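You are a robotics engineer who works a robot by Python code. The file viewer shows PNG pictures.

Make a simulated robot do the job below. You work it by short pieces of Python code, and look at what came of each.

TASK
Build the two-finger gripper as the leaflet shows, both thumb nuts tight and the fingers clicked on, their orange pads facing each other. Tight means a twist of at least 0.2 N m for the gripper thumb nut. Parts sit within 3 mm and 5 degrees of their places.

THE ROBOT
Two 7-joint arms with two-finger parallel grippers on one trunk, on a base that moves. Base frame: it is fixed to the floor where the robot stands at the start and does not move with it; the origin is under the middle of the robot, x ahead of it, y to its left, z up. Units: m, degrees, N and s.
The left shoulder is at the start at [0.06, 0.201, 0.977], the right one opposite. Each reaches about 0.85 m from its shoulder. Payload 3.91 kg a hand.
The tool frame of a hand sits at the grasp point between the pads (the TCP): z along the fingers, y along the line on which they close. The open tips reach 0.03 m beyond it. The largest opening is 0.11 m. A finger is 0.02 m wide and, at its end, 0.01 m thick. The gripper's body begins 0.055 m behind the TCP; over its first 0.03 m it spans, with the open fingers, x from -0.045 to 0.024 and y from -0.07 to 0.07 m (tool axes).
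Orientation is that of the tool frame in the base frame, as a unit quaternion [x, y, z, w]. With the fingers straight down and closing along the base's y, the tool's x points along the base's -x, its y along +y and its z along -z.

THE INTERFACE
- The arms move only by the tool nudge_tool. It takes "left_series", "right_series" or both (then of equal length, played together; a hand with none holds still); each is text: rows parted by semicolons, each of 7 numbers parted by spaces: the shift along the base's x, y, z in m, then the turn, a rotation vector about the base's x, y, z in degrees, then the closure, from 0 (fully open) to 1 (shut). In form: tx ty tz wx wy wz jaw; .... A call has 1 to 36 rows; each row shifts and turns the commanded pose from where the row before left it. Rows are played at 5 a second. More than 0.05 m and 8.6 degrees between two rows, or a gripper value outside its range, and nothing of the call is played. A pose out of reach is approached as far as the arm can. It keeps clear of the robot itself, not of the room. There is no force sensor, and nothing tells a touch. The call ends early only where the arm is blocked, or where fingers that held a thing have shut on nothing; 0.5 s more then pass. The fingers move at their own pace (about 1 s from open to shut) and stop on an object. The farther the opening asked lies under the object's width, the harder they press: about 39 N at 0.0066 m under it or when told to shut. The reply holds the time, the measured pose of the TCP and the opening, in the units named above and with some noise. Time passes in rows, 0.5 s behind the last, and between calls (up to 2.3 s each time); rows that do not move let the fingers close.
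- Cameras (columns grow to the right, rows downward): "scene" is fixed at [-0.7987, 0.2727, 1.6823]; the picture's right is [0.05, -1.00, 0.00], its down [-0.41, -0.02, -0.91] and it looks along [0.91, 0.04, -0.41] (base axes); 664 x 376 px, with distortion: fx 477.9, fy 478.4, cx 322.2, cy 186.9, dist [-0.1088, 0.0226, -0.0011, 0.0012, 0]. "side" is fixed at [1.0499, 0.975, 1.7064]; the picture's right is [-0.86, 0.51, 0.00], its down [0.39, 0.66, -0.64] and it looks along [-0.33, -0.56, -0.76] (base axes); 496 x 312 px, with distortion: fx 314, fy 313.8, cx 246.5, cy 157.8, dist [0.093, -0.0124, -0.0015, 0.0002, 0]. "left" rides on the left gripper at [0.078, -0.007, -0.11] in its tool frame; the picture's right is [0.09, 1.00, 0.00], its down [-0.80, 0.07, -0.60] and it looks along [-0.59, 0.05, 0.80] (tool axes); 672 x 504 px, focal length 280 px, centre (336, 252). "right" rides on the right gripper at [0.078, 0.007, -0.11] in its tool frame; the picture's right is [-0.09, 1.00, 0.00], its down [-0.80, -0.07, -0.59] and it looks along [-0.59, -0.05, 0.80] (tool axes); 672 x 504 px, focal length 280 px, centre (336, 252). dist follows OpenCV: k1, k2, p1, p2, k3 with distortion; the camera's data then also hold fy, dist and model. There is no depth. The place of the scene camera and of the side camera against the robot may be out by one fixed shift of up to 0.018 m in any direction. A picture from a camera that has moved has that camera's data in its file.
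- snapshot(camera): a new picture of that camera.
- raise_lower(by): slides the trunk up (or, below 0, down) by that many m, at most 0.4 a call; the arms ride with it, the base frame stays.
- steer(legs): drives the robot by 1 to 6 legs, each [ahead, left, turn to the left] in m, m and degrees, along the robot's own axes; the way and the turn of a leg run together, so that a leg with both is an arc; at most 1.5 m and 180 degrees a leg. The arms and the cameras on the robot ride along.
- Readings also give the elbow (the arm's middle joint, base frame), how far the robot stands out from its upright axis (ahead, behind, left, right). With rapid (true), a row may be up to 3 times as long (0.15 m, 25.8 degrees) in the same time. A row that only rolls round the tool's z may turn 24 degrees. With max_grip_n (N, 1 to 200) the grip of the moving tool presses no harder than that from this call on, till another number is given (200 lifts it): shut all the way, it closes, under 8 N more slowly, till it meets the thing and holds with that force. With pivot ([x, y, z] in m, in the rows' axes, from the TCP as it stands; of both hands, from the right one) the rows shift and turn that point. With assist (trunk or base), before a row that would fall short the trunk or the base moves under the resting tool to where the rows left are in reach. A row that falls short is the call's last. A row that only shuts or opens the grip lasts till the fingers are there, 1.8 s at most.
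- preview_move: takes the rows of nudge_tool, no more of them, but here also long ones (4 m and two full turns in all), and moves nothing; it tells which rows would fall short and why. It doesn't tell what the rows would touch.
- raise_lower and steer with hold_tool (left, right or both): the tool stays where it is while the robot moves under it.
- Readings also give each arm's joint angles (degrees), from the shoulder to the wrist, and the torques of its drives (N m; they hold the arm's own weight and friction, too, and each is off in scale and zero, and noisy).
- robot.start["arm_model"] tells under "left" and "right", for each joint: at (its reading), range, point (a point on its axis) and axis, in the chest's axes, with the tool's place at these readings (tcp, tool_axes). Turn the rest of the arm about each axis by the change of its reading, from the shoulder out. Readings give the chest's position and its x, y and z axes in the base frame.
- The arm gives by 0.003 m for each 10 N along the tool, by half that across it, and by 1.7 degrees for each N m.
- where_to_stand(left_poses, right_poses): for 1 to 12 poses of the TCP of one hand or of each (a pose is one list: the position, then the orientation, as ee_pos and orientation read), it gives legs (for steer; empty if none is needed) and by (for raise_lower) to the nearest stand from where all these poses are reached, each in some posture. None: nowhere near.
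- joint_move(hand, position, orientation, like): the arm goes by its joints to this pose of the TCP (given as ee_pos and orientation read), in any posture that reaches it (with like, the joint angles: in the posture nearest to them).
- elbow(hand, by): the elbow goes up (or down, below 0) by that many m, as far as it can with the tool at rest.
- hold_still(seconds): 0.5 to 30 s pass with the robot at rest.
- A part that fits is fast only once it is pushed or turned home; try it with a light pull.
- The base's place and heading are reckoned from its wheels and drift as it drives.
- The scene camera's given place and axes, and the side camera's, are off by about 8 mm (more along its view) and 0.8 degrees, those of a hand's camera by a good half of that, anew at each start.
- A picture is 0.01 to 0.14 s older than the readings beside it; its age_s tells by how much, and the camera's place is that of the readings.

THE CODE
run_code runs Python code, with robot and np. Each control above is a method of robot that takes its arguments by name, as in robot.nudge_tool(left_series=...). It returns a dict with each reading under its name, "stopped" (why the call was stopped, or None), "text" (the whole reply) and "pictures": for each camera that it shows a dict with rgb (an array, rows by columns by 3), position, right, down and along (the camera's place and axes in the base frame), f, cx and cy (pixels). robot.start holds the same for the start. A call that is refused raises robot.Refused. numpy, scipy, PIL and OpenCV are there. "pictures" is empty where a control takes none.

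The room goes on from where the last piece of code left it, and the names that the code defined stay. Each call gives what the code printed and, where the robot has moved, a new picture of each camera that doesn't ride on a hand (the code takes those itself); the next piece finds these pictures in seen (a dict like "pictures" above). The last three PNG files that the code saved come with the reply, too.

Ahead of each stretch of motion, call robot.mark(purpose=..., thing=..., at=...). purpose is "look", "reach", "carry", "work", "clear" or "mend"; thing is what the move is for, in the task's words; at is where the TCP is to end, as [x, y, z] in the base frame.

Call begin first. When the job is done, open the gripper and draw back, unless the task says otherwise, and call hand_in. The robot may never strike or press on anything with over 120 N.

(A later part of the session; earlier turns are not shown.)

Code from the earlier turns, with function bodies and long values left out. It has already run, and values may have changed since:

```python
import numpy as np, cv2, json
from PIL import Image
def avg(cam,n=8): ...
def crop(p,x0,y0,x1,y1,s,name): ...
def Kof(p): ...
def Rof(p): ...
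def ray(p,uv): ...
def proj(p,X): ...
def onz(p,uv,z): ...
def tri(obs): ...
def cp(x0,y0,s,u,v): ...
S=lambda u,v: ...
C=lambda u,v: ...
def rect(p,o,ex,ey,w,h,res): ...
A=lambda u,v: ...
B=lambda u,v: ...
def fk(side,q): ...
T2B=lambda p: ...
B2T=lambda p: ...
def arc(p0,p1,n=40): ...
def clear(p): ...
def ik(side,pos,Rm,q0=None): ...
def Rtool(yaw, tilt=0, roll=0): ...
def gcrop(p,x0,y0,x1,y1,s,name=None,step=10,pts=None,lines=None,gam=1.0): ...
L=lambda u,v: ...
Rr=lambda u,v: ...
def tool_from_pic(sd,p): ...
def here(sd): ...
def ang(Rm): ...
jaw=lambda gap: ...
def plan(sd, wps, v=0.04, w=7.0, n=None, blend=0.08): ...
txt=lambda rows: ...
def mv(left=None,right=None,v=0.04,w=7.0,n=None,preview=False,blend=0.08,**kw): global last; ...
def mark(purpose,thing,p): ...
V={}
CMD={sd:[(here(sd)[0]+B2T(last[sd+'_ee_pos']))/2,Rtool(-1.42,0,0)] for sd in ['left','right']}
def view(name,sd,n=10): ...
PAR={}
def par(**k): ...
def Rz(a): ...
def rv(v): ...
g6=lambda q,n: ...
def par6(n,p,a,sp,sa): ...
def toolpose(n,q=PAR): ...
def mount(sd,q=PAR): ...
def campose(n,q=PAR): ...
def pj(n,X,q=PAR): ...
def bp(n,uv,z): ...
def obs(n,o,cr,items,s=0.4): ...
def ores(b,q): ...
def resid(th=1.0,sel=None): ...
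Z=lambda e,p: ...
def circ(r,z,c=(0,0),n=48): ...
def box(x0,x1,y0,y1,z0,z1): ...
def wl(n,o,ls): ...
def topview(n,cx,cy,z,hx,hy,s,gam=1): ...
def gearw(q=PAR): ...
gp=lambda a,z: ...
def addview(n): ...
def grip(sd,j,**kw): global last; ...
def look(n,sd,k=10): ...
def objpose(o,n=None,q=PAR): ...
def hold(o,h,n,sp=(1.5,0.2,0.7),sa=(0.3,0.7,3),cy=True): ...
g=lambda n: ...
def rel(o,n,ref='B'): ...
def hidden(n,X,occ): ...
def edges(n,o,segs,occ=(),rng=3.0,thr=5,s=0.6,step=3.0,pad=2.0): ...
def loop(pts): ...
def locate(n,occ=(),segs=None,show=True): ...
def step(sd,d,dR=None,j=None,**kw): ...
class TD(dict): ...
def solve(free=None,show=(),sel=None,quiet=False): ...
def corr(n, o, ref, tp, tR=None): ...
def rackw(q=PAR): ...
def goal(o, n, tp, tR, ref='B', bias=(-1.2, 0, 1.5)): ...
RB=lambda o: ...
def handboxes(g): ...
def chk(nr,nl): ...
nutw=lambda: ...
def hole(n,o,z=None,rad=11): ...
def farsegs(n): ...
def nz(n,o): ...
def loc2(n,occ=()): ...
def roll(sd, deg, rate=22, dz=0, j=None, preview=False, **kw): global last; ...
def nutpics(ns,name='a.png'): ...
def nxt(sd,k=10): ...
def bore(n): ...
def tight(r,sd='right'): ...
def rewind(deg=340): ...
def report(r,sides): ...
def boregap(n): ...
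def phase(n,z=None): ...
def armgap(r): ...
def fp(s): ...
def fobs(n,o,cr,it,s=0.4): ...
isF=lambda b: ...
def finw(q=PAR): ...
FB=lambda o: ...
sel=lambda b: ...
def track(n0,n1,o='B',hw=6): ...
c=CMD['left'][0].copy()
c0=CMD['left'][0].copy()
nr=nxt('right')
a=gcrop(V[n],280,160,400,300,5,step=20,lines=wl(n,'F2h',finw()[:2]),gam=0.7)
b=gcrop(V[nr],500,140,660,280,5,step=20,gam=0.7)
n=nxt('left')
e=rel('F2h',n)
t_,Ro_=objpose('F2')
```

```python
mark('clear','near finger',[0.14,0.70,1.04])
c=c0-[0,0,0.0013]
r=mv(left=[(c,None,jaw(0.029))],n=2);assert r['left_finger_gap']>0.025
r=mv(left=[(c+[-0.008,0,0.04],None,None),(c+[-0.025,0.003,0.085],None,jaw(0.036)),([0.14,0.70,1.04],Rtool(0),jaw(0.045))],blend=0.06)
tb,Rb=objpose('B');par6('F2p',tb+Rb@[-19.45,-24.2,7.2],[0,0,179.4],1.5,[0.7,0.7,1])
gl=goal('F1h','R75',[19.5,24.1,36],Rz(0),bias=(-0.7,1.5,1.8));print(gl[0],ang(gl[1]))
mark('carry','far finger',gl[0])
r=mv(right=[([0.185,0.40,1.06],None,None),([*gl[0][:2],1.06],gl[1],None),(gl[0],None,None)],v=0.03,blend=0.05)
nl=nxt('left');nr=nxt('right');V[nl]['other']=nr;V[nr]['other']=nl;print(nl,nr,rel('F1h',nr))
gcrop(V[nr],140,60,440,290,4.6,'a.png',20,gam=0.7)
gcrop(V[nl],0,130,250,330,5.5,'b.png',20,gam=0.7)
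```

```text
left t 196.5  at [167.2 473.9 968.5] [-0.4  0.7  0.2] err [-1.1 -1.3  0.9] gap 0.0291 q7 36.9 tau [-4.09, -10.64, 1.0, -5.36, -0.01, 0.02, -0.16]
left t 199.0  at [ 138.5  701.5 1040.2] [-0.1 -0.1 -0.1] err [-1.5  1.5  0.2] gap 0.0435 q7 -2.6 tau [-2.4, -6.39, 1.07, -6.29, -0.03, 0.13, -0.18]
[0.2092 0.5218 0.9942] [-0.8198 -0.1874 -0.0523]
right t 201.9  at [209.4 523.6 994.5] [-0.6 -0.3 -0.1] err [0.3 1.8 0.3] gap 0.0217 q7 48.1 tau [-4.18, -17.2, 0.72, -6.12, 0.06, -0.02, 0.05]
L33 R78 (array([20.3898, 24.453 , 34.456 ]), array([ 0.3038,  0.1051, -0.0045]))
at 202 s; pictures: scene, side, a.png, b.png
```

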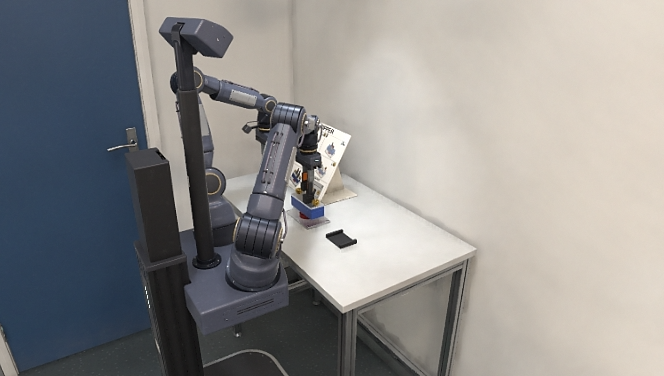

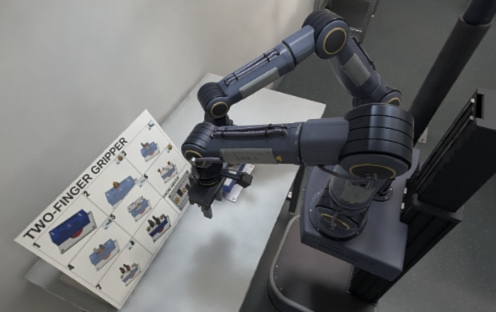

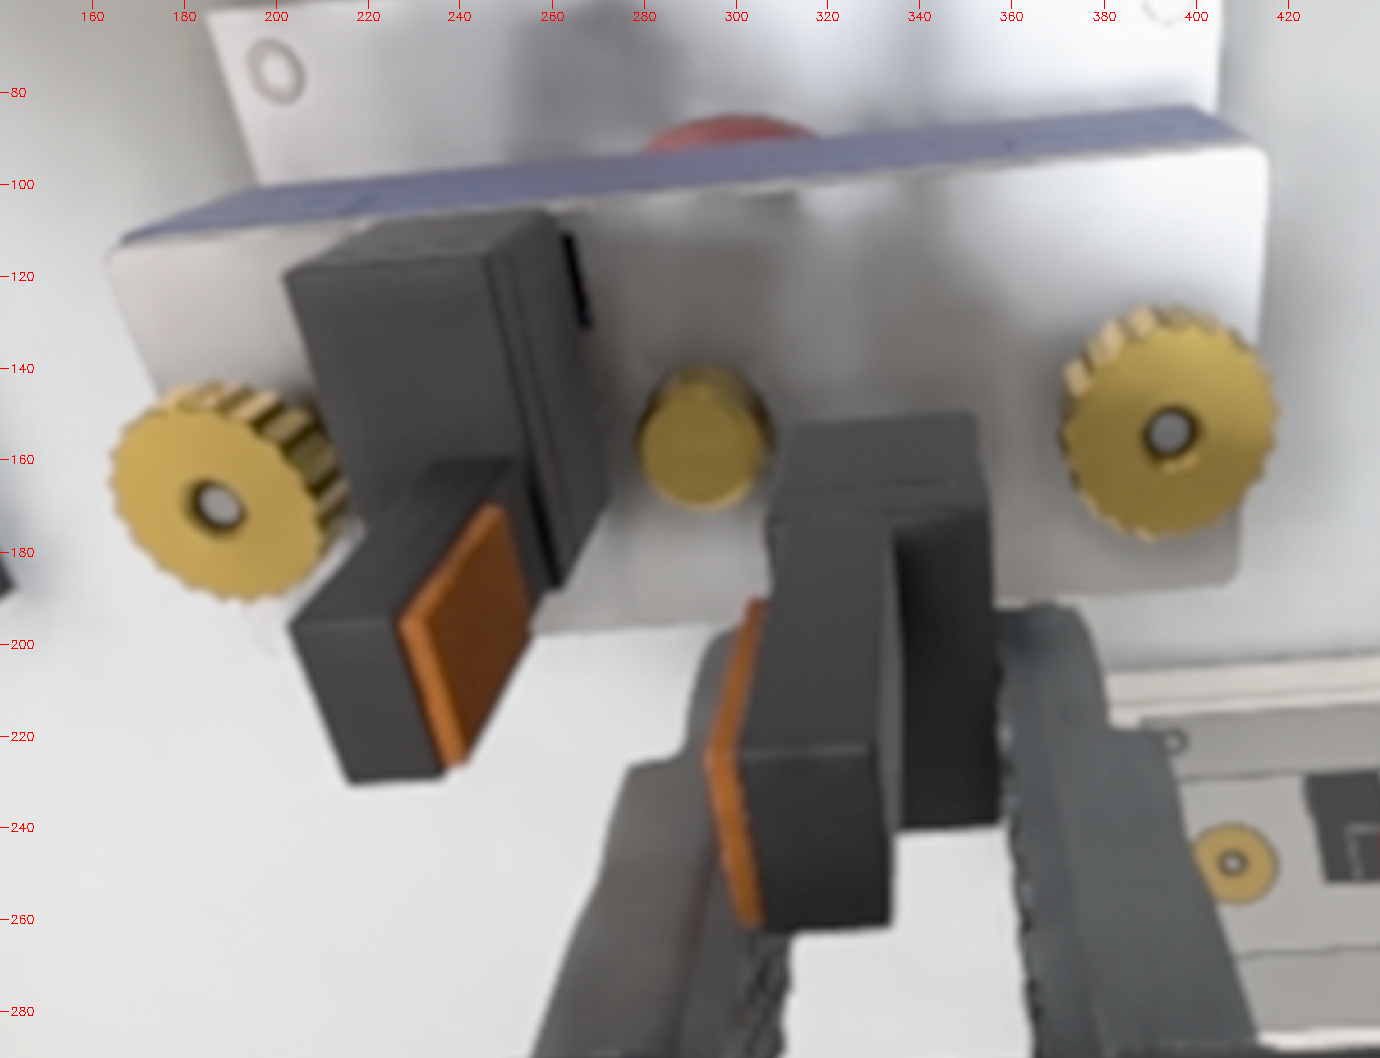

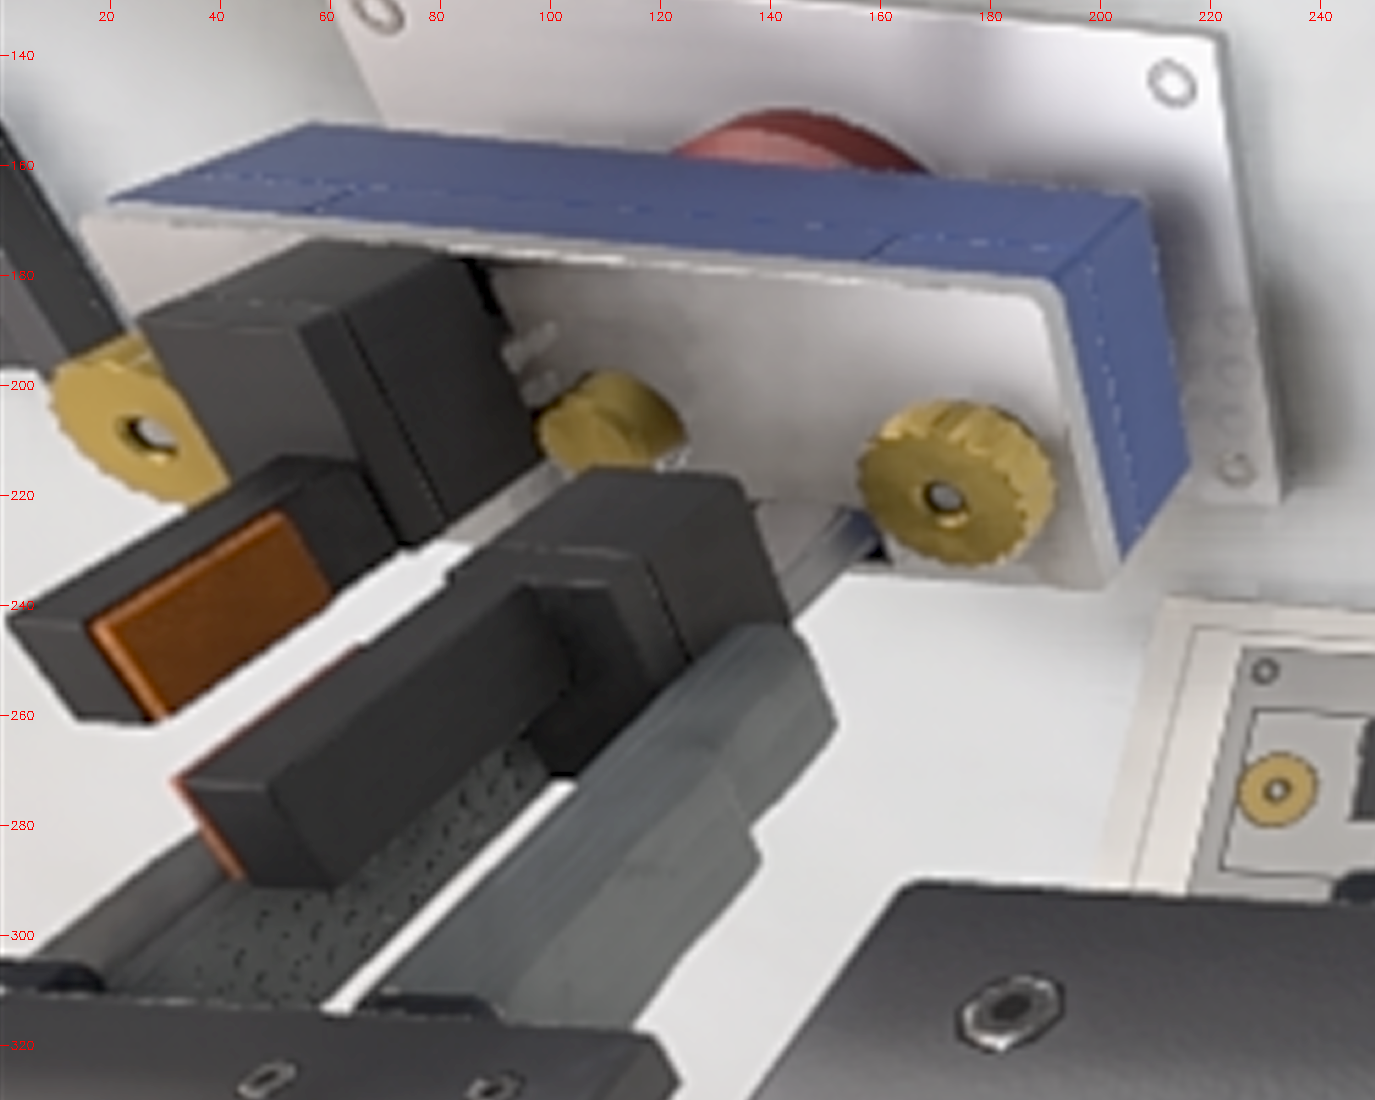

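```python
cr=(140,60,4.6);cl=(0,130,5.5)
obs('R78','B',cr,[('-b_kW,-b_kL,b_kz',276,72),('0,-b_s,b_sH',219,504),('0,b_s,b_sH',1169,432),('0,0,g_H-b_D',701,449),('-b_W,-b_L,-b_H',231,189),('-b_W,b_L,-b_H',1196,106),('-b_qW,-b_qL,b_qz',208,14)])
fobs('R78','F1h',cr,[('x0 - 0',789,425),('x0 + 0',975,410),('x1 + h',1004,826),('x0 y1 H',872,744),('x2 y1 H',892,927),('x2 y0 H',758,934),('x0 y0 H',731,753),('x0 - h',763,522)])
fobs('R78','F2p',cr,[('x1 + 0',369,224),('x1 + h',283,271),('x2 y1 H',287,627),('x0 y1 H',347,786),('x0 y0 H',445,781),('x0 - h',563,589),('x0 - 0',611,495)])
obs('L33','B',cl,[('-b_kW,b_kL,b_kz',1172,84),('0,-b_s,b_sH',155,433),('0,b_s,b_sH',944,495),('-b_W,-b_L,-b_H',311,122),('-b_W,b_L,-b_H',1141,195),('b_W,b_L,-b_H',1191,466),('-b_qW,b_qL,b_qz',1215,38),('v_x+c_t1,v_y+c_s1,v_z',896,566)])
fobs('L33','F1h',cl,[('x0 - 0',588,464),('x0 + 0',737,474),('x0 - h',446,574),('x0 + h',609,585),('x0 y1 H',269,788),('x2 y1 H',329,891),('x0 y0 H',186,783)],0.5)
fobs('L33','F2p',cl,[('x1 + 0',309,238),('x1 + h',136,315),('x1 - h',298,326),('x2 y1 H',4,618),('x0 y1 H',76,720),('x0 y0 H',156,726),('x0 - h',414,551)],0.5)
sel=lambda b:b['n'] in('L33','R78')
solve(free=['F1h','F2p','L33','R78'],show=['F1h','L33','R78'],sel=sel);resid(0.8,sel);print(rel('F1h','R78'),rel('F2p','R78'))
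e=rel('F1h','R78')
assert abs(e[0][0]-19.5)<2.5 and abs(e[0][1]-24.1)<2.5
a=corr('R78','F1h','B',[19.45,24.15,30.7],Rz(0))
r=mv(right=[(*a,None)],n=2);n=nxt('right');track('R78',n);print(n,rel('F1h',n))
```

```text
chi2 133.7 n 88
F1h_x=-1.04(0.14) F1h_y=0.10(0.12) F1h_z=-42.68(0.24) F1h_a=0.27(0.10) F1h_b=-0.06(0.12) F1h_c=0.11(0.24)
L33_x=-0.18(0.27) L33_y=-0.39(0.26) L33_z=0.13(0.32) L33_a=0.00(0.06) L33_b=0.01(0.06) L33_c=-0.00(0.06) L33_g=21.75(0.50)
R78_x=-0.02(0.13) R78_y=0.43(0.15) R78_z=-0.82(0.23) R78_a=-0.04(0.06) R78_b=0.03(0.06) R78_c=-0.02(0.05) R78_g=10.85(0.50)
R78 B 0,0,g_H-b_D [-1.5  0.6]
R78 B -b_W,-b_L,-b_H [ 3.2 -0.2]
R78 F1h f_x2,f_y0,f_H [2.  0.6]
R78 F2p f_x1,f_w,0 [ 1.5 -1. ]
R78 F2p f_x0,-f_w,0 [-0.3  1.1]
L33 B 0,-b_s,b_sH [ 1.  -0.1]
L33 B 0,b_s,b_sH [ 0.9 -0. ]
L33 F1h f_x2,f_y1,f_H [1.6 0.1]
L33 F1h f_x0,f_y0,f_H [-1.5 -0.4]
L33 F2p f_x0,f_y1,f_H [0.8 0.2]
(array([19.9934, 24.9599, 32.6055]), array([0.2145, 0.2055, 0.2266])) (array([-19.4962, -24.5099,   7.2131]), array([179.7208,   0.3024,  -0.0083]))
right t 202.8  at [207.5 523.5 993.4] [-1.   0.  -0.4] err [-1.   2.3  1.1] gap 0.0217 q7 48.7 tau [-3.21, -16.29, 0.91, -6.37, 0.11, 0.11, -0.05]
tracked 6 rms 0.92 [ 0.31  0.14 -0.6 ]
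R79 (array([18.6293, 24.325 , 31.7367]), array([-0.2016, -0.1324, -0.022 ]))
at 203 s; pictures: scene, side
```

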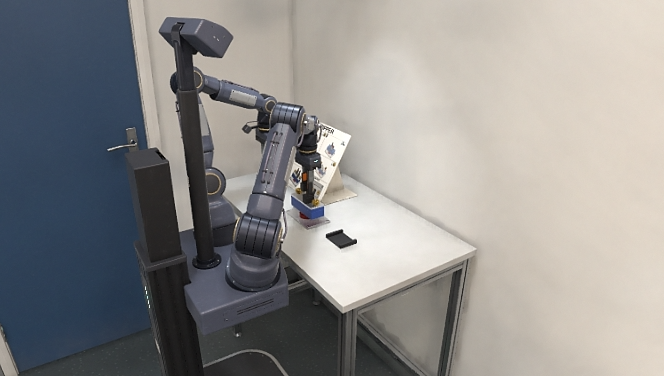

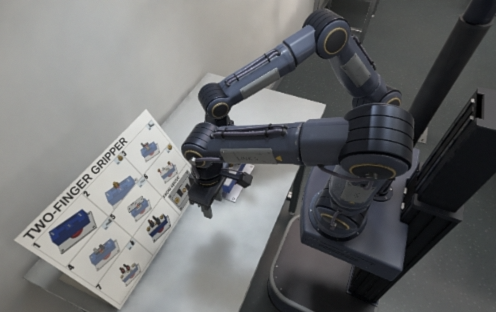

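```python
c=CMD['right'][0].copy()
mark('carry','far finger',c-[0,0,0.0245])
r=mv(right=[(c+np.array([0.7,-0.05,-1.5])/1000,rv([0,0,0.15])@CMD['right'][1],None),(c+np.array([0.7,-0.05,-8])/1000,None,None)],n=4,blend=0)
n=nxt('right');track('R79',n);e=rel('F1h',n);print(n,e,track('R78',n,'F1h'))
if e[0][2]<24.8:
    r=step('right',[0,0,-(e[0][2]-9.2)],n=6)
    n0=n;n=nxt('right');track(n0,n);e=rel('F1h',n);print(n,e,track('R78',n,'F1h'))
nl=nxt('left');V[nl]['other']=n
a=gcrop(V[n],200,100,420,290,4,step=20,gam=0.7);b=gcrop(V[nl],0,130,220,320,4,step=20,gam=0.7)
Image.fromarray(np.hstack([a,b])).save('a.png')
```

```text
right t 203.7  at [209.7 523.2 983.9] [-1.  -0.  -0.3] err [ 0.5  2.1 -0.4] gap 0.0217 q7 48.6 tau [-3.58, -17.26, 0.69, -5.86, 0.06, -0.05, 0.02]
tracked 6 rms 0.86 [-0.56  0.18 -0.15]
R80 (array([19.9019, 24.1403, 22.7104]), array([-0.1975, -0.0713, -0.0041])) [('f_x0,f_w,0', [-0.8, -0.2]), ('f_x1,f_w,f_h', [0.0, 0.0]), ('f_x0,f_y1,f_H', [-0.0, 0.0]), ('f_x2,f_y1,f_H', [-0.0, 0.0]), ('f_x2,f_y0,f_H', [-0.0, 0.0]), ('f_x0,f_y0,f_H', [-0.0, 0.1]), ('f_x0,-f_w,f_h', [0.5, 4.0])]
right t 205.2  at [208.8 523.  970.9] [-0.9 -0.  -0.2] err [-0.4  1.9  0.1] gap 0.0217 q7 48.7 tau [-3.29, -17.62, 0.69, -5.93, 0.02, -0.01, -0.05]
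tracked 6 rms 0.72 [-0.01  0.23 -0.16]
R81 (array([19.5511, 24.0057,  9.6892]), array([-0.1568, -0.0768,  0.0694])) [('f_x0,f_w,0', [-0.1, -0.4]), ('f_x1,f_w,f_h', [-0.0, -0.0]), ('f_x0,f_y1,f_H', [-0.0, -0.0]), ('f_x2,f_y1,f_H', [-0.0, -0.0]), ('f_x2,f_y0,f_H', [-0.0, -0.0]), ('f_x0,f_y0,f_H', [0.1, 0.2])]
at 205 s; pictures: scene, side, a.png
```

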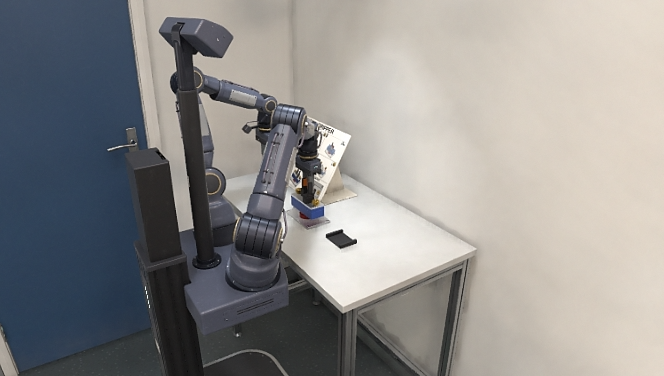

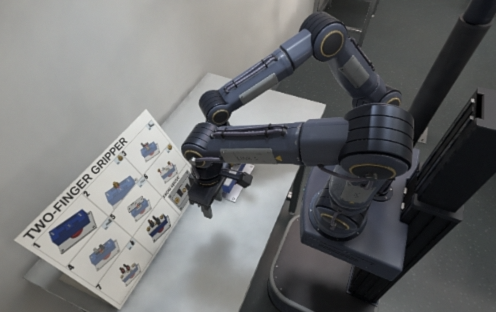

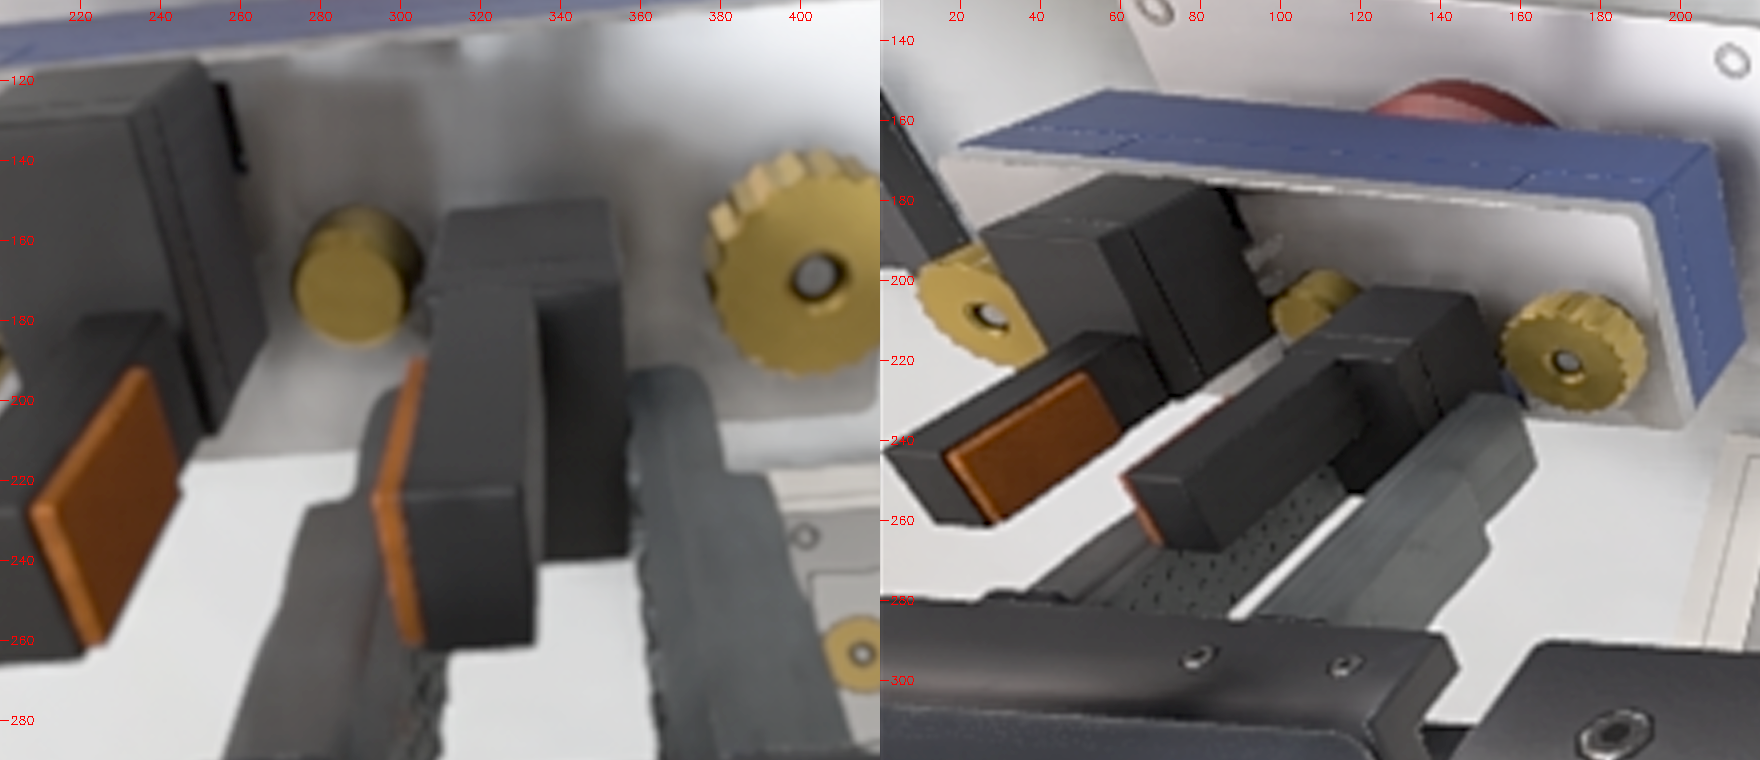

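```python
c0=CMD['right'][0].copy()
mark('work','far finger',c0-[0,0,0.0025])
r=step('right',[0,0,-10.5],n=5)
n=nxt('right');track('R81',n);e=rel('F1h',n);print(n,e,track('R78',n,'F1h'))
if e[0][2]<8:
    seat=c0-[0,0,(9.69-e[0][2])/1000]
    r=mv(right=[(seat+[0,0,0.0023],None,None)],n=4)
    n0=n;n=nxt('right');track(n0,n);e=rel('F1h',n);print(n,e,track('R78',n,'F1h'))
```

```text
right t 206.3  at [208.1 522.5 968.6] [-0.9 -0.2 -0.3] err [-1.1  1.4  8.3] gap 0.0217 q7 48.5 tau [-1.56, -7.26, 0.14, -2.61, -0.05, -0.86, -0.02]
tracked 6 rms 0.7 [ 0.91  0.8  -0.21]
R82 (array([19.6195, 24.1444,  7.3313]), array([-0.1096,  0.1226,  0.1228])) [('f_x0,f_w,0', [0.0, -0.3]), ('f_x1,f_w,f_h', [-0.0, -0.0]), ('f_x0,f_y1,f_H', [-0.0, 0.0]), ('f_x2,f_y1,f_H', [-0.0, -0.0]), ('f_x2,f_y0,f_H', [-0.0, -0.0]), ('f_x0,f_y0,f_H', [0.1, 0.1])]
right t 207.4  at [208.1 522.2 969.1] [-0.9 -0.2 -0.2] err [-1.1  1.1 -1.7] gap 0.0217 q7 48.5 tau [-3.51, -19.15, 0.65, -7.88, -0.16, -0.22, -0.03]
tracked 6 rms 0.73 [ 0.87  0.85 -0.2 ]
R83 (array([19.6286, 23.9274,  7.812 ]), array([-0.1097,  0.1397,  0.1372])) [('f_x0,f_w,0', [-0.0, -0.2]), ('f_x1,f_w,f_h', [-0.0, -0.0]), ('f_x0,f_y1,f_H', [-0.0, 0.0]), ('f_x2,f_y1,f_H', [-0.0, -0.0]), ('f_x2,f_y0,f_H', [0.1, 0.0]), ('f_x0,f_y0,f_H', [0.1, 0.1])]
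at 207 s; pictures: scene, side
```

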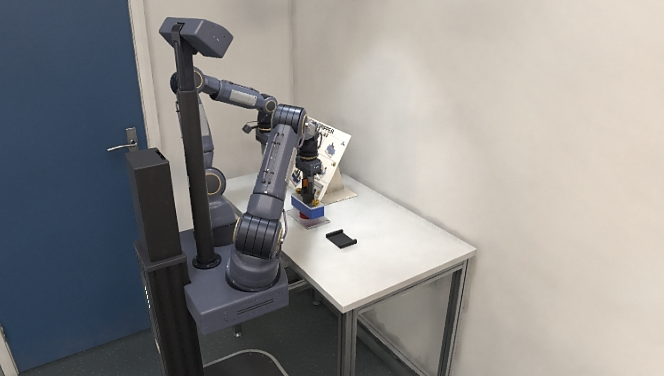

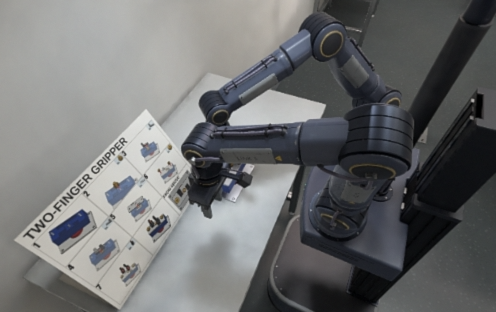

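```python
mark('clear','far finger',[0.19,0.34,1.10])
r=mv(right=[(seat,None,jaw(0.029))],n=2);assert r['right_finger_gap']>0.025
r=mv(right=[(seat+[0.008,0,0.04],None,None),(seat+[0.015,0,0.10],None,jaw(0.04)),([0.19,0.34,1.10],None,0.0)],left=[([0.14,0.71,1.09],None,0.0)],blend=0.06)
nr=nxt('right');nl=nxt('left')
tb,Rb=objpose('B')
par6('Fa',tb+Rb@[19.5,24.1,7.2],[0,0,PAR['B_c']],0,0);par6('Fb',tb+Rb@[-19.5,-24.1,7.2],[0,0,180+PAR['B_c']],0,0)
ims=[]
for n in(nl,nr):
    c=pj(n,tb+[0,0,15])[0]; x0=np.clip(c[0]-110,0,452)
    ims.append(gcrop(V[n],x0,c[1]-75,x0+220,c[1]+75,4,step=20,gam=0.7,lines=wl(n,'Fa',[finw()[1],finw()[7]])+wl(n,'Fb',[finw()[1],finw()[7]])+wl(n,'B',[circ(12.4,23.2,(0,s*58.9)) for s in(1,-1)])))
Image.fromarray(np.hstack(ims)).save('a.png')
s_=avg('scene');d_=avg('side')
Image.fromarray(np.hstack([gcrop(s_,255,130,395,260,6,step=50),gcrop(d_,150,100,290,230,6,step=50)])).save('b.png')
```

```text
right t 208.3  at [208.6 522.6 968.5] [-0.9 -0.1 -0.3] err [-0.6  1.5  0. ] gap 0.0296 q7 48.6 tau [-3.97, -16.63, 0.57, -5.76, 0.0, 0.03, 0.02]
left t 210.5  at [ 139.   710.8 1091.9] [-0.1 -0.1 -0.1] err [-1.   0.8  1.9] gap 0.1101 q7 -3.9 tau [-2.35, -4.97, 1.27, -6.91, -0.02, 0.09, -0.16]
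right t 210.5  at [ 188.3  341.4 1100.5] [-0.8 -0.  -0. ] err [-1.7  1.4  0.5] gap 0.11 q7 36.3 tau [-2.52, -9.36, 0.92, -6.57, -0.05, 0.05, -0.06]
at 211 s; pictures: scene, side, a.png, b.png
```

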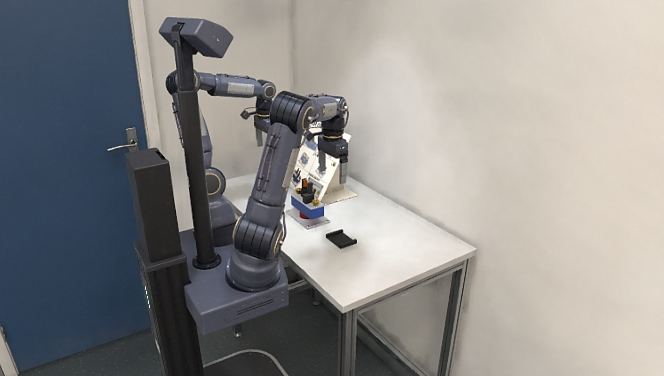

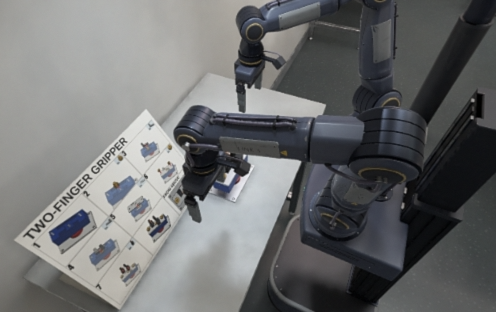

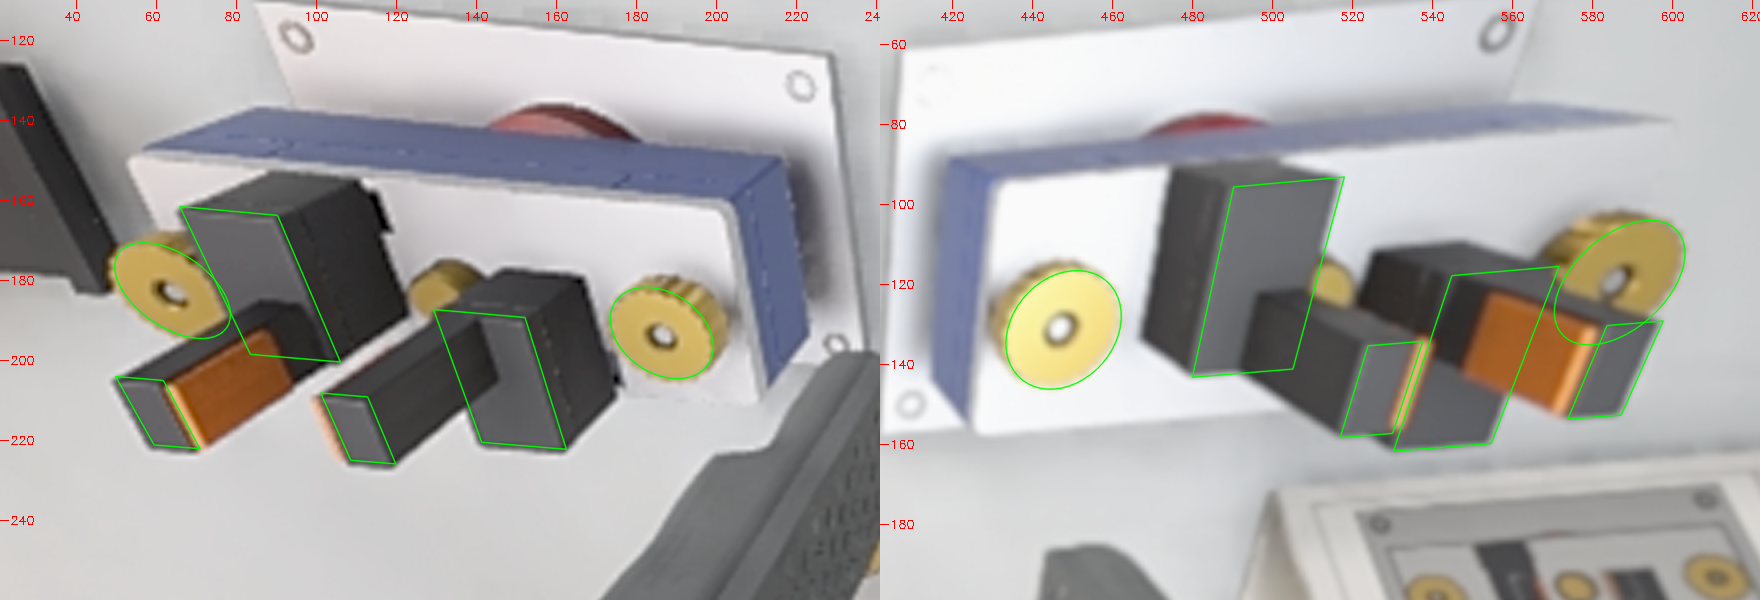

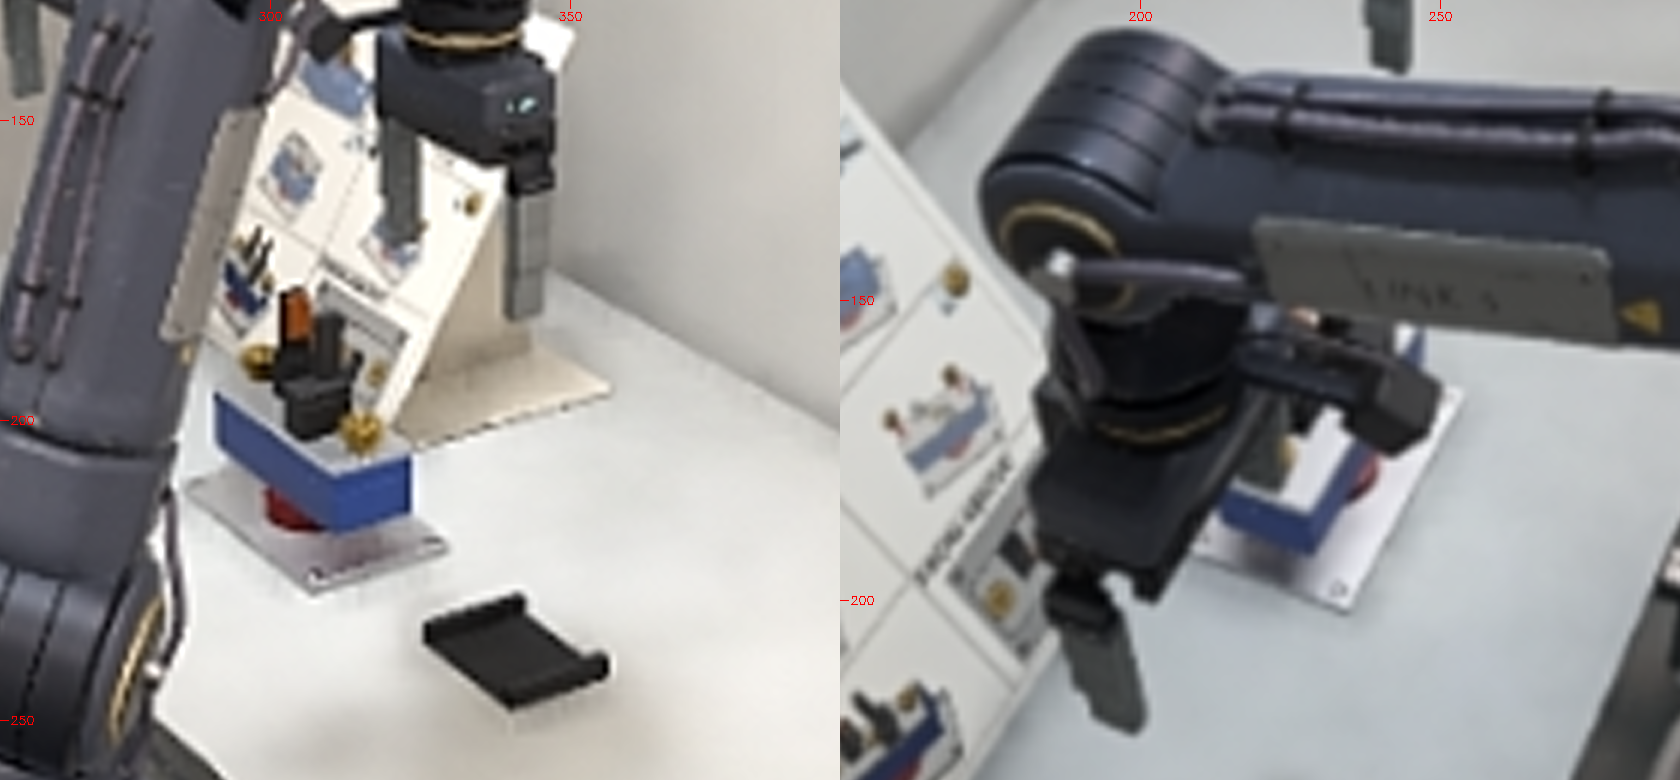

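Request:
hand_in()

```text
Handed in.
```

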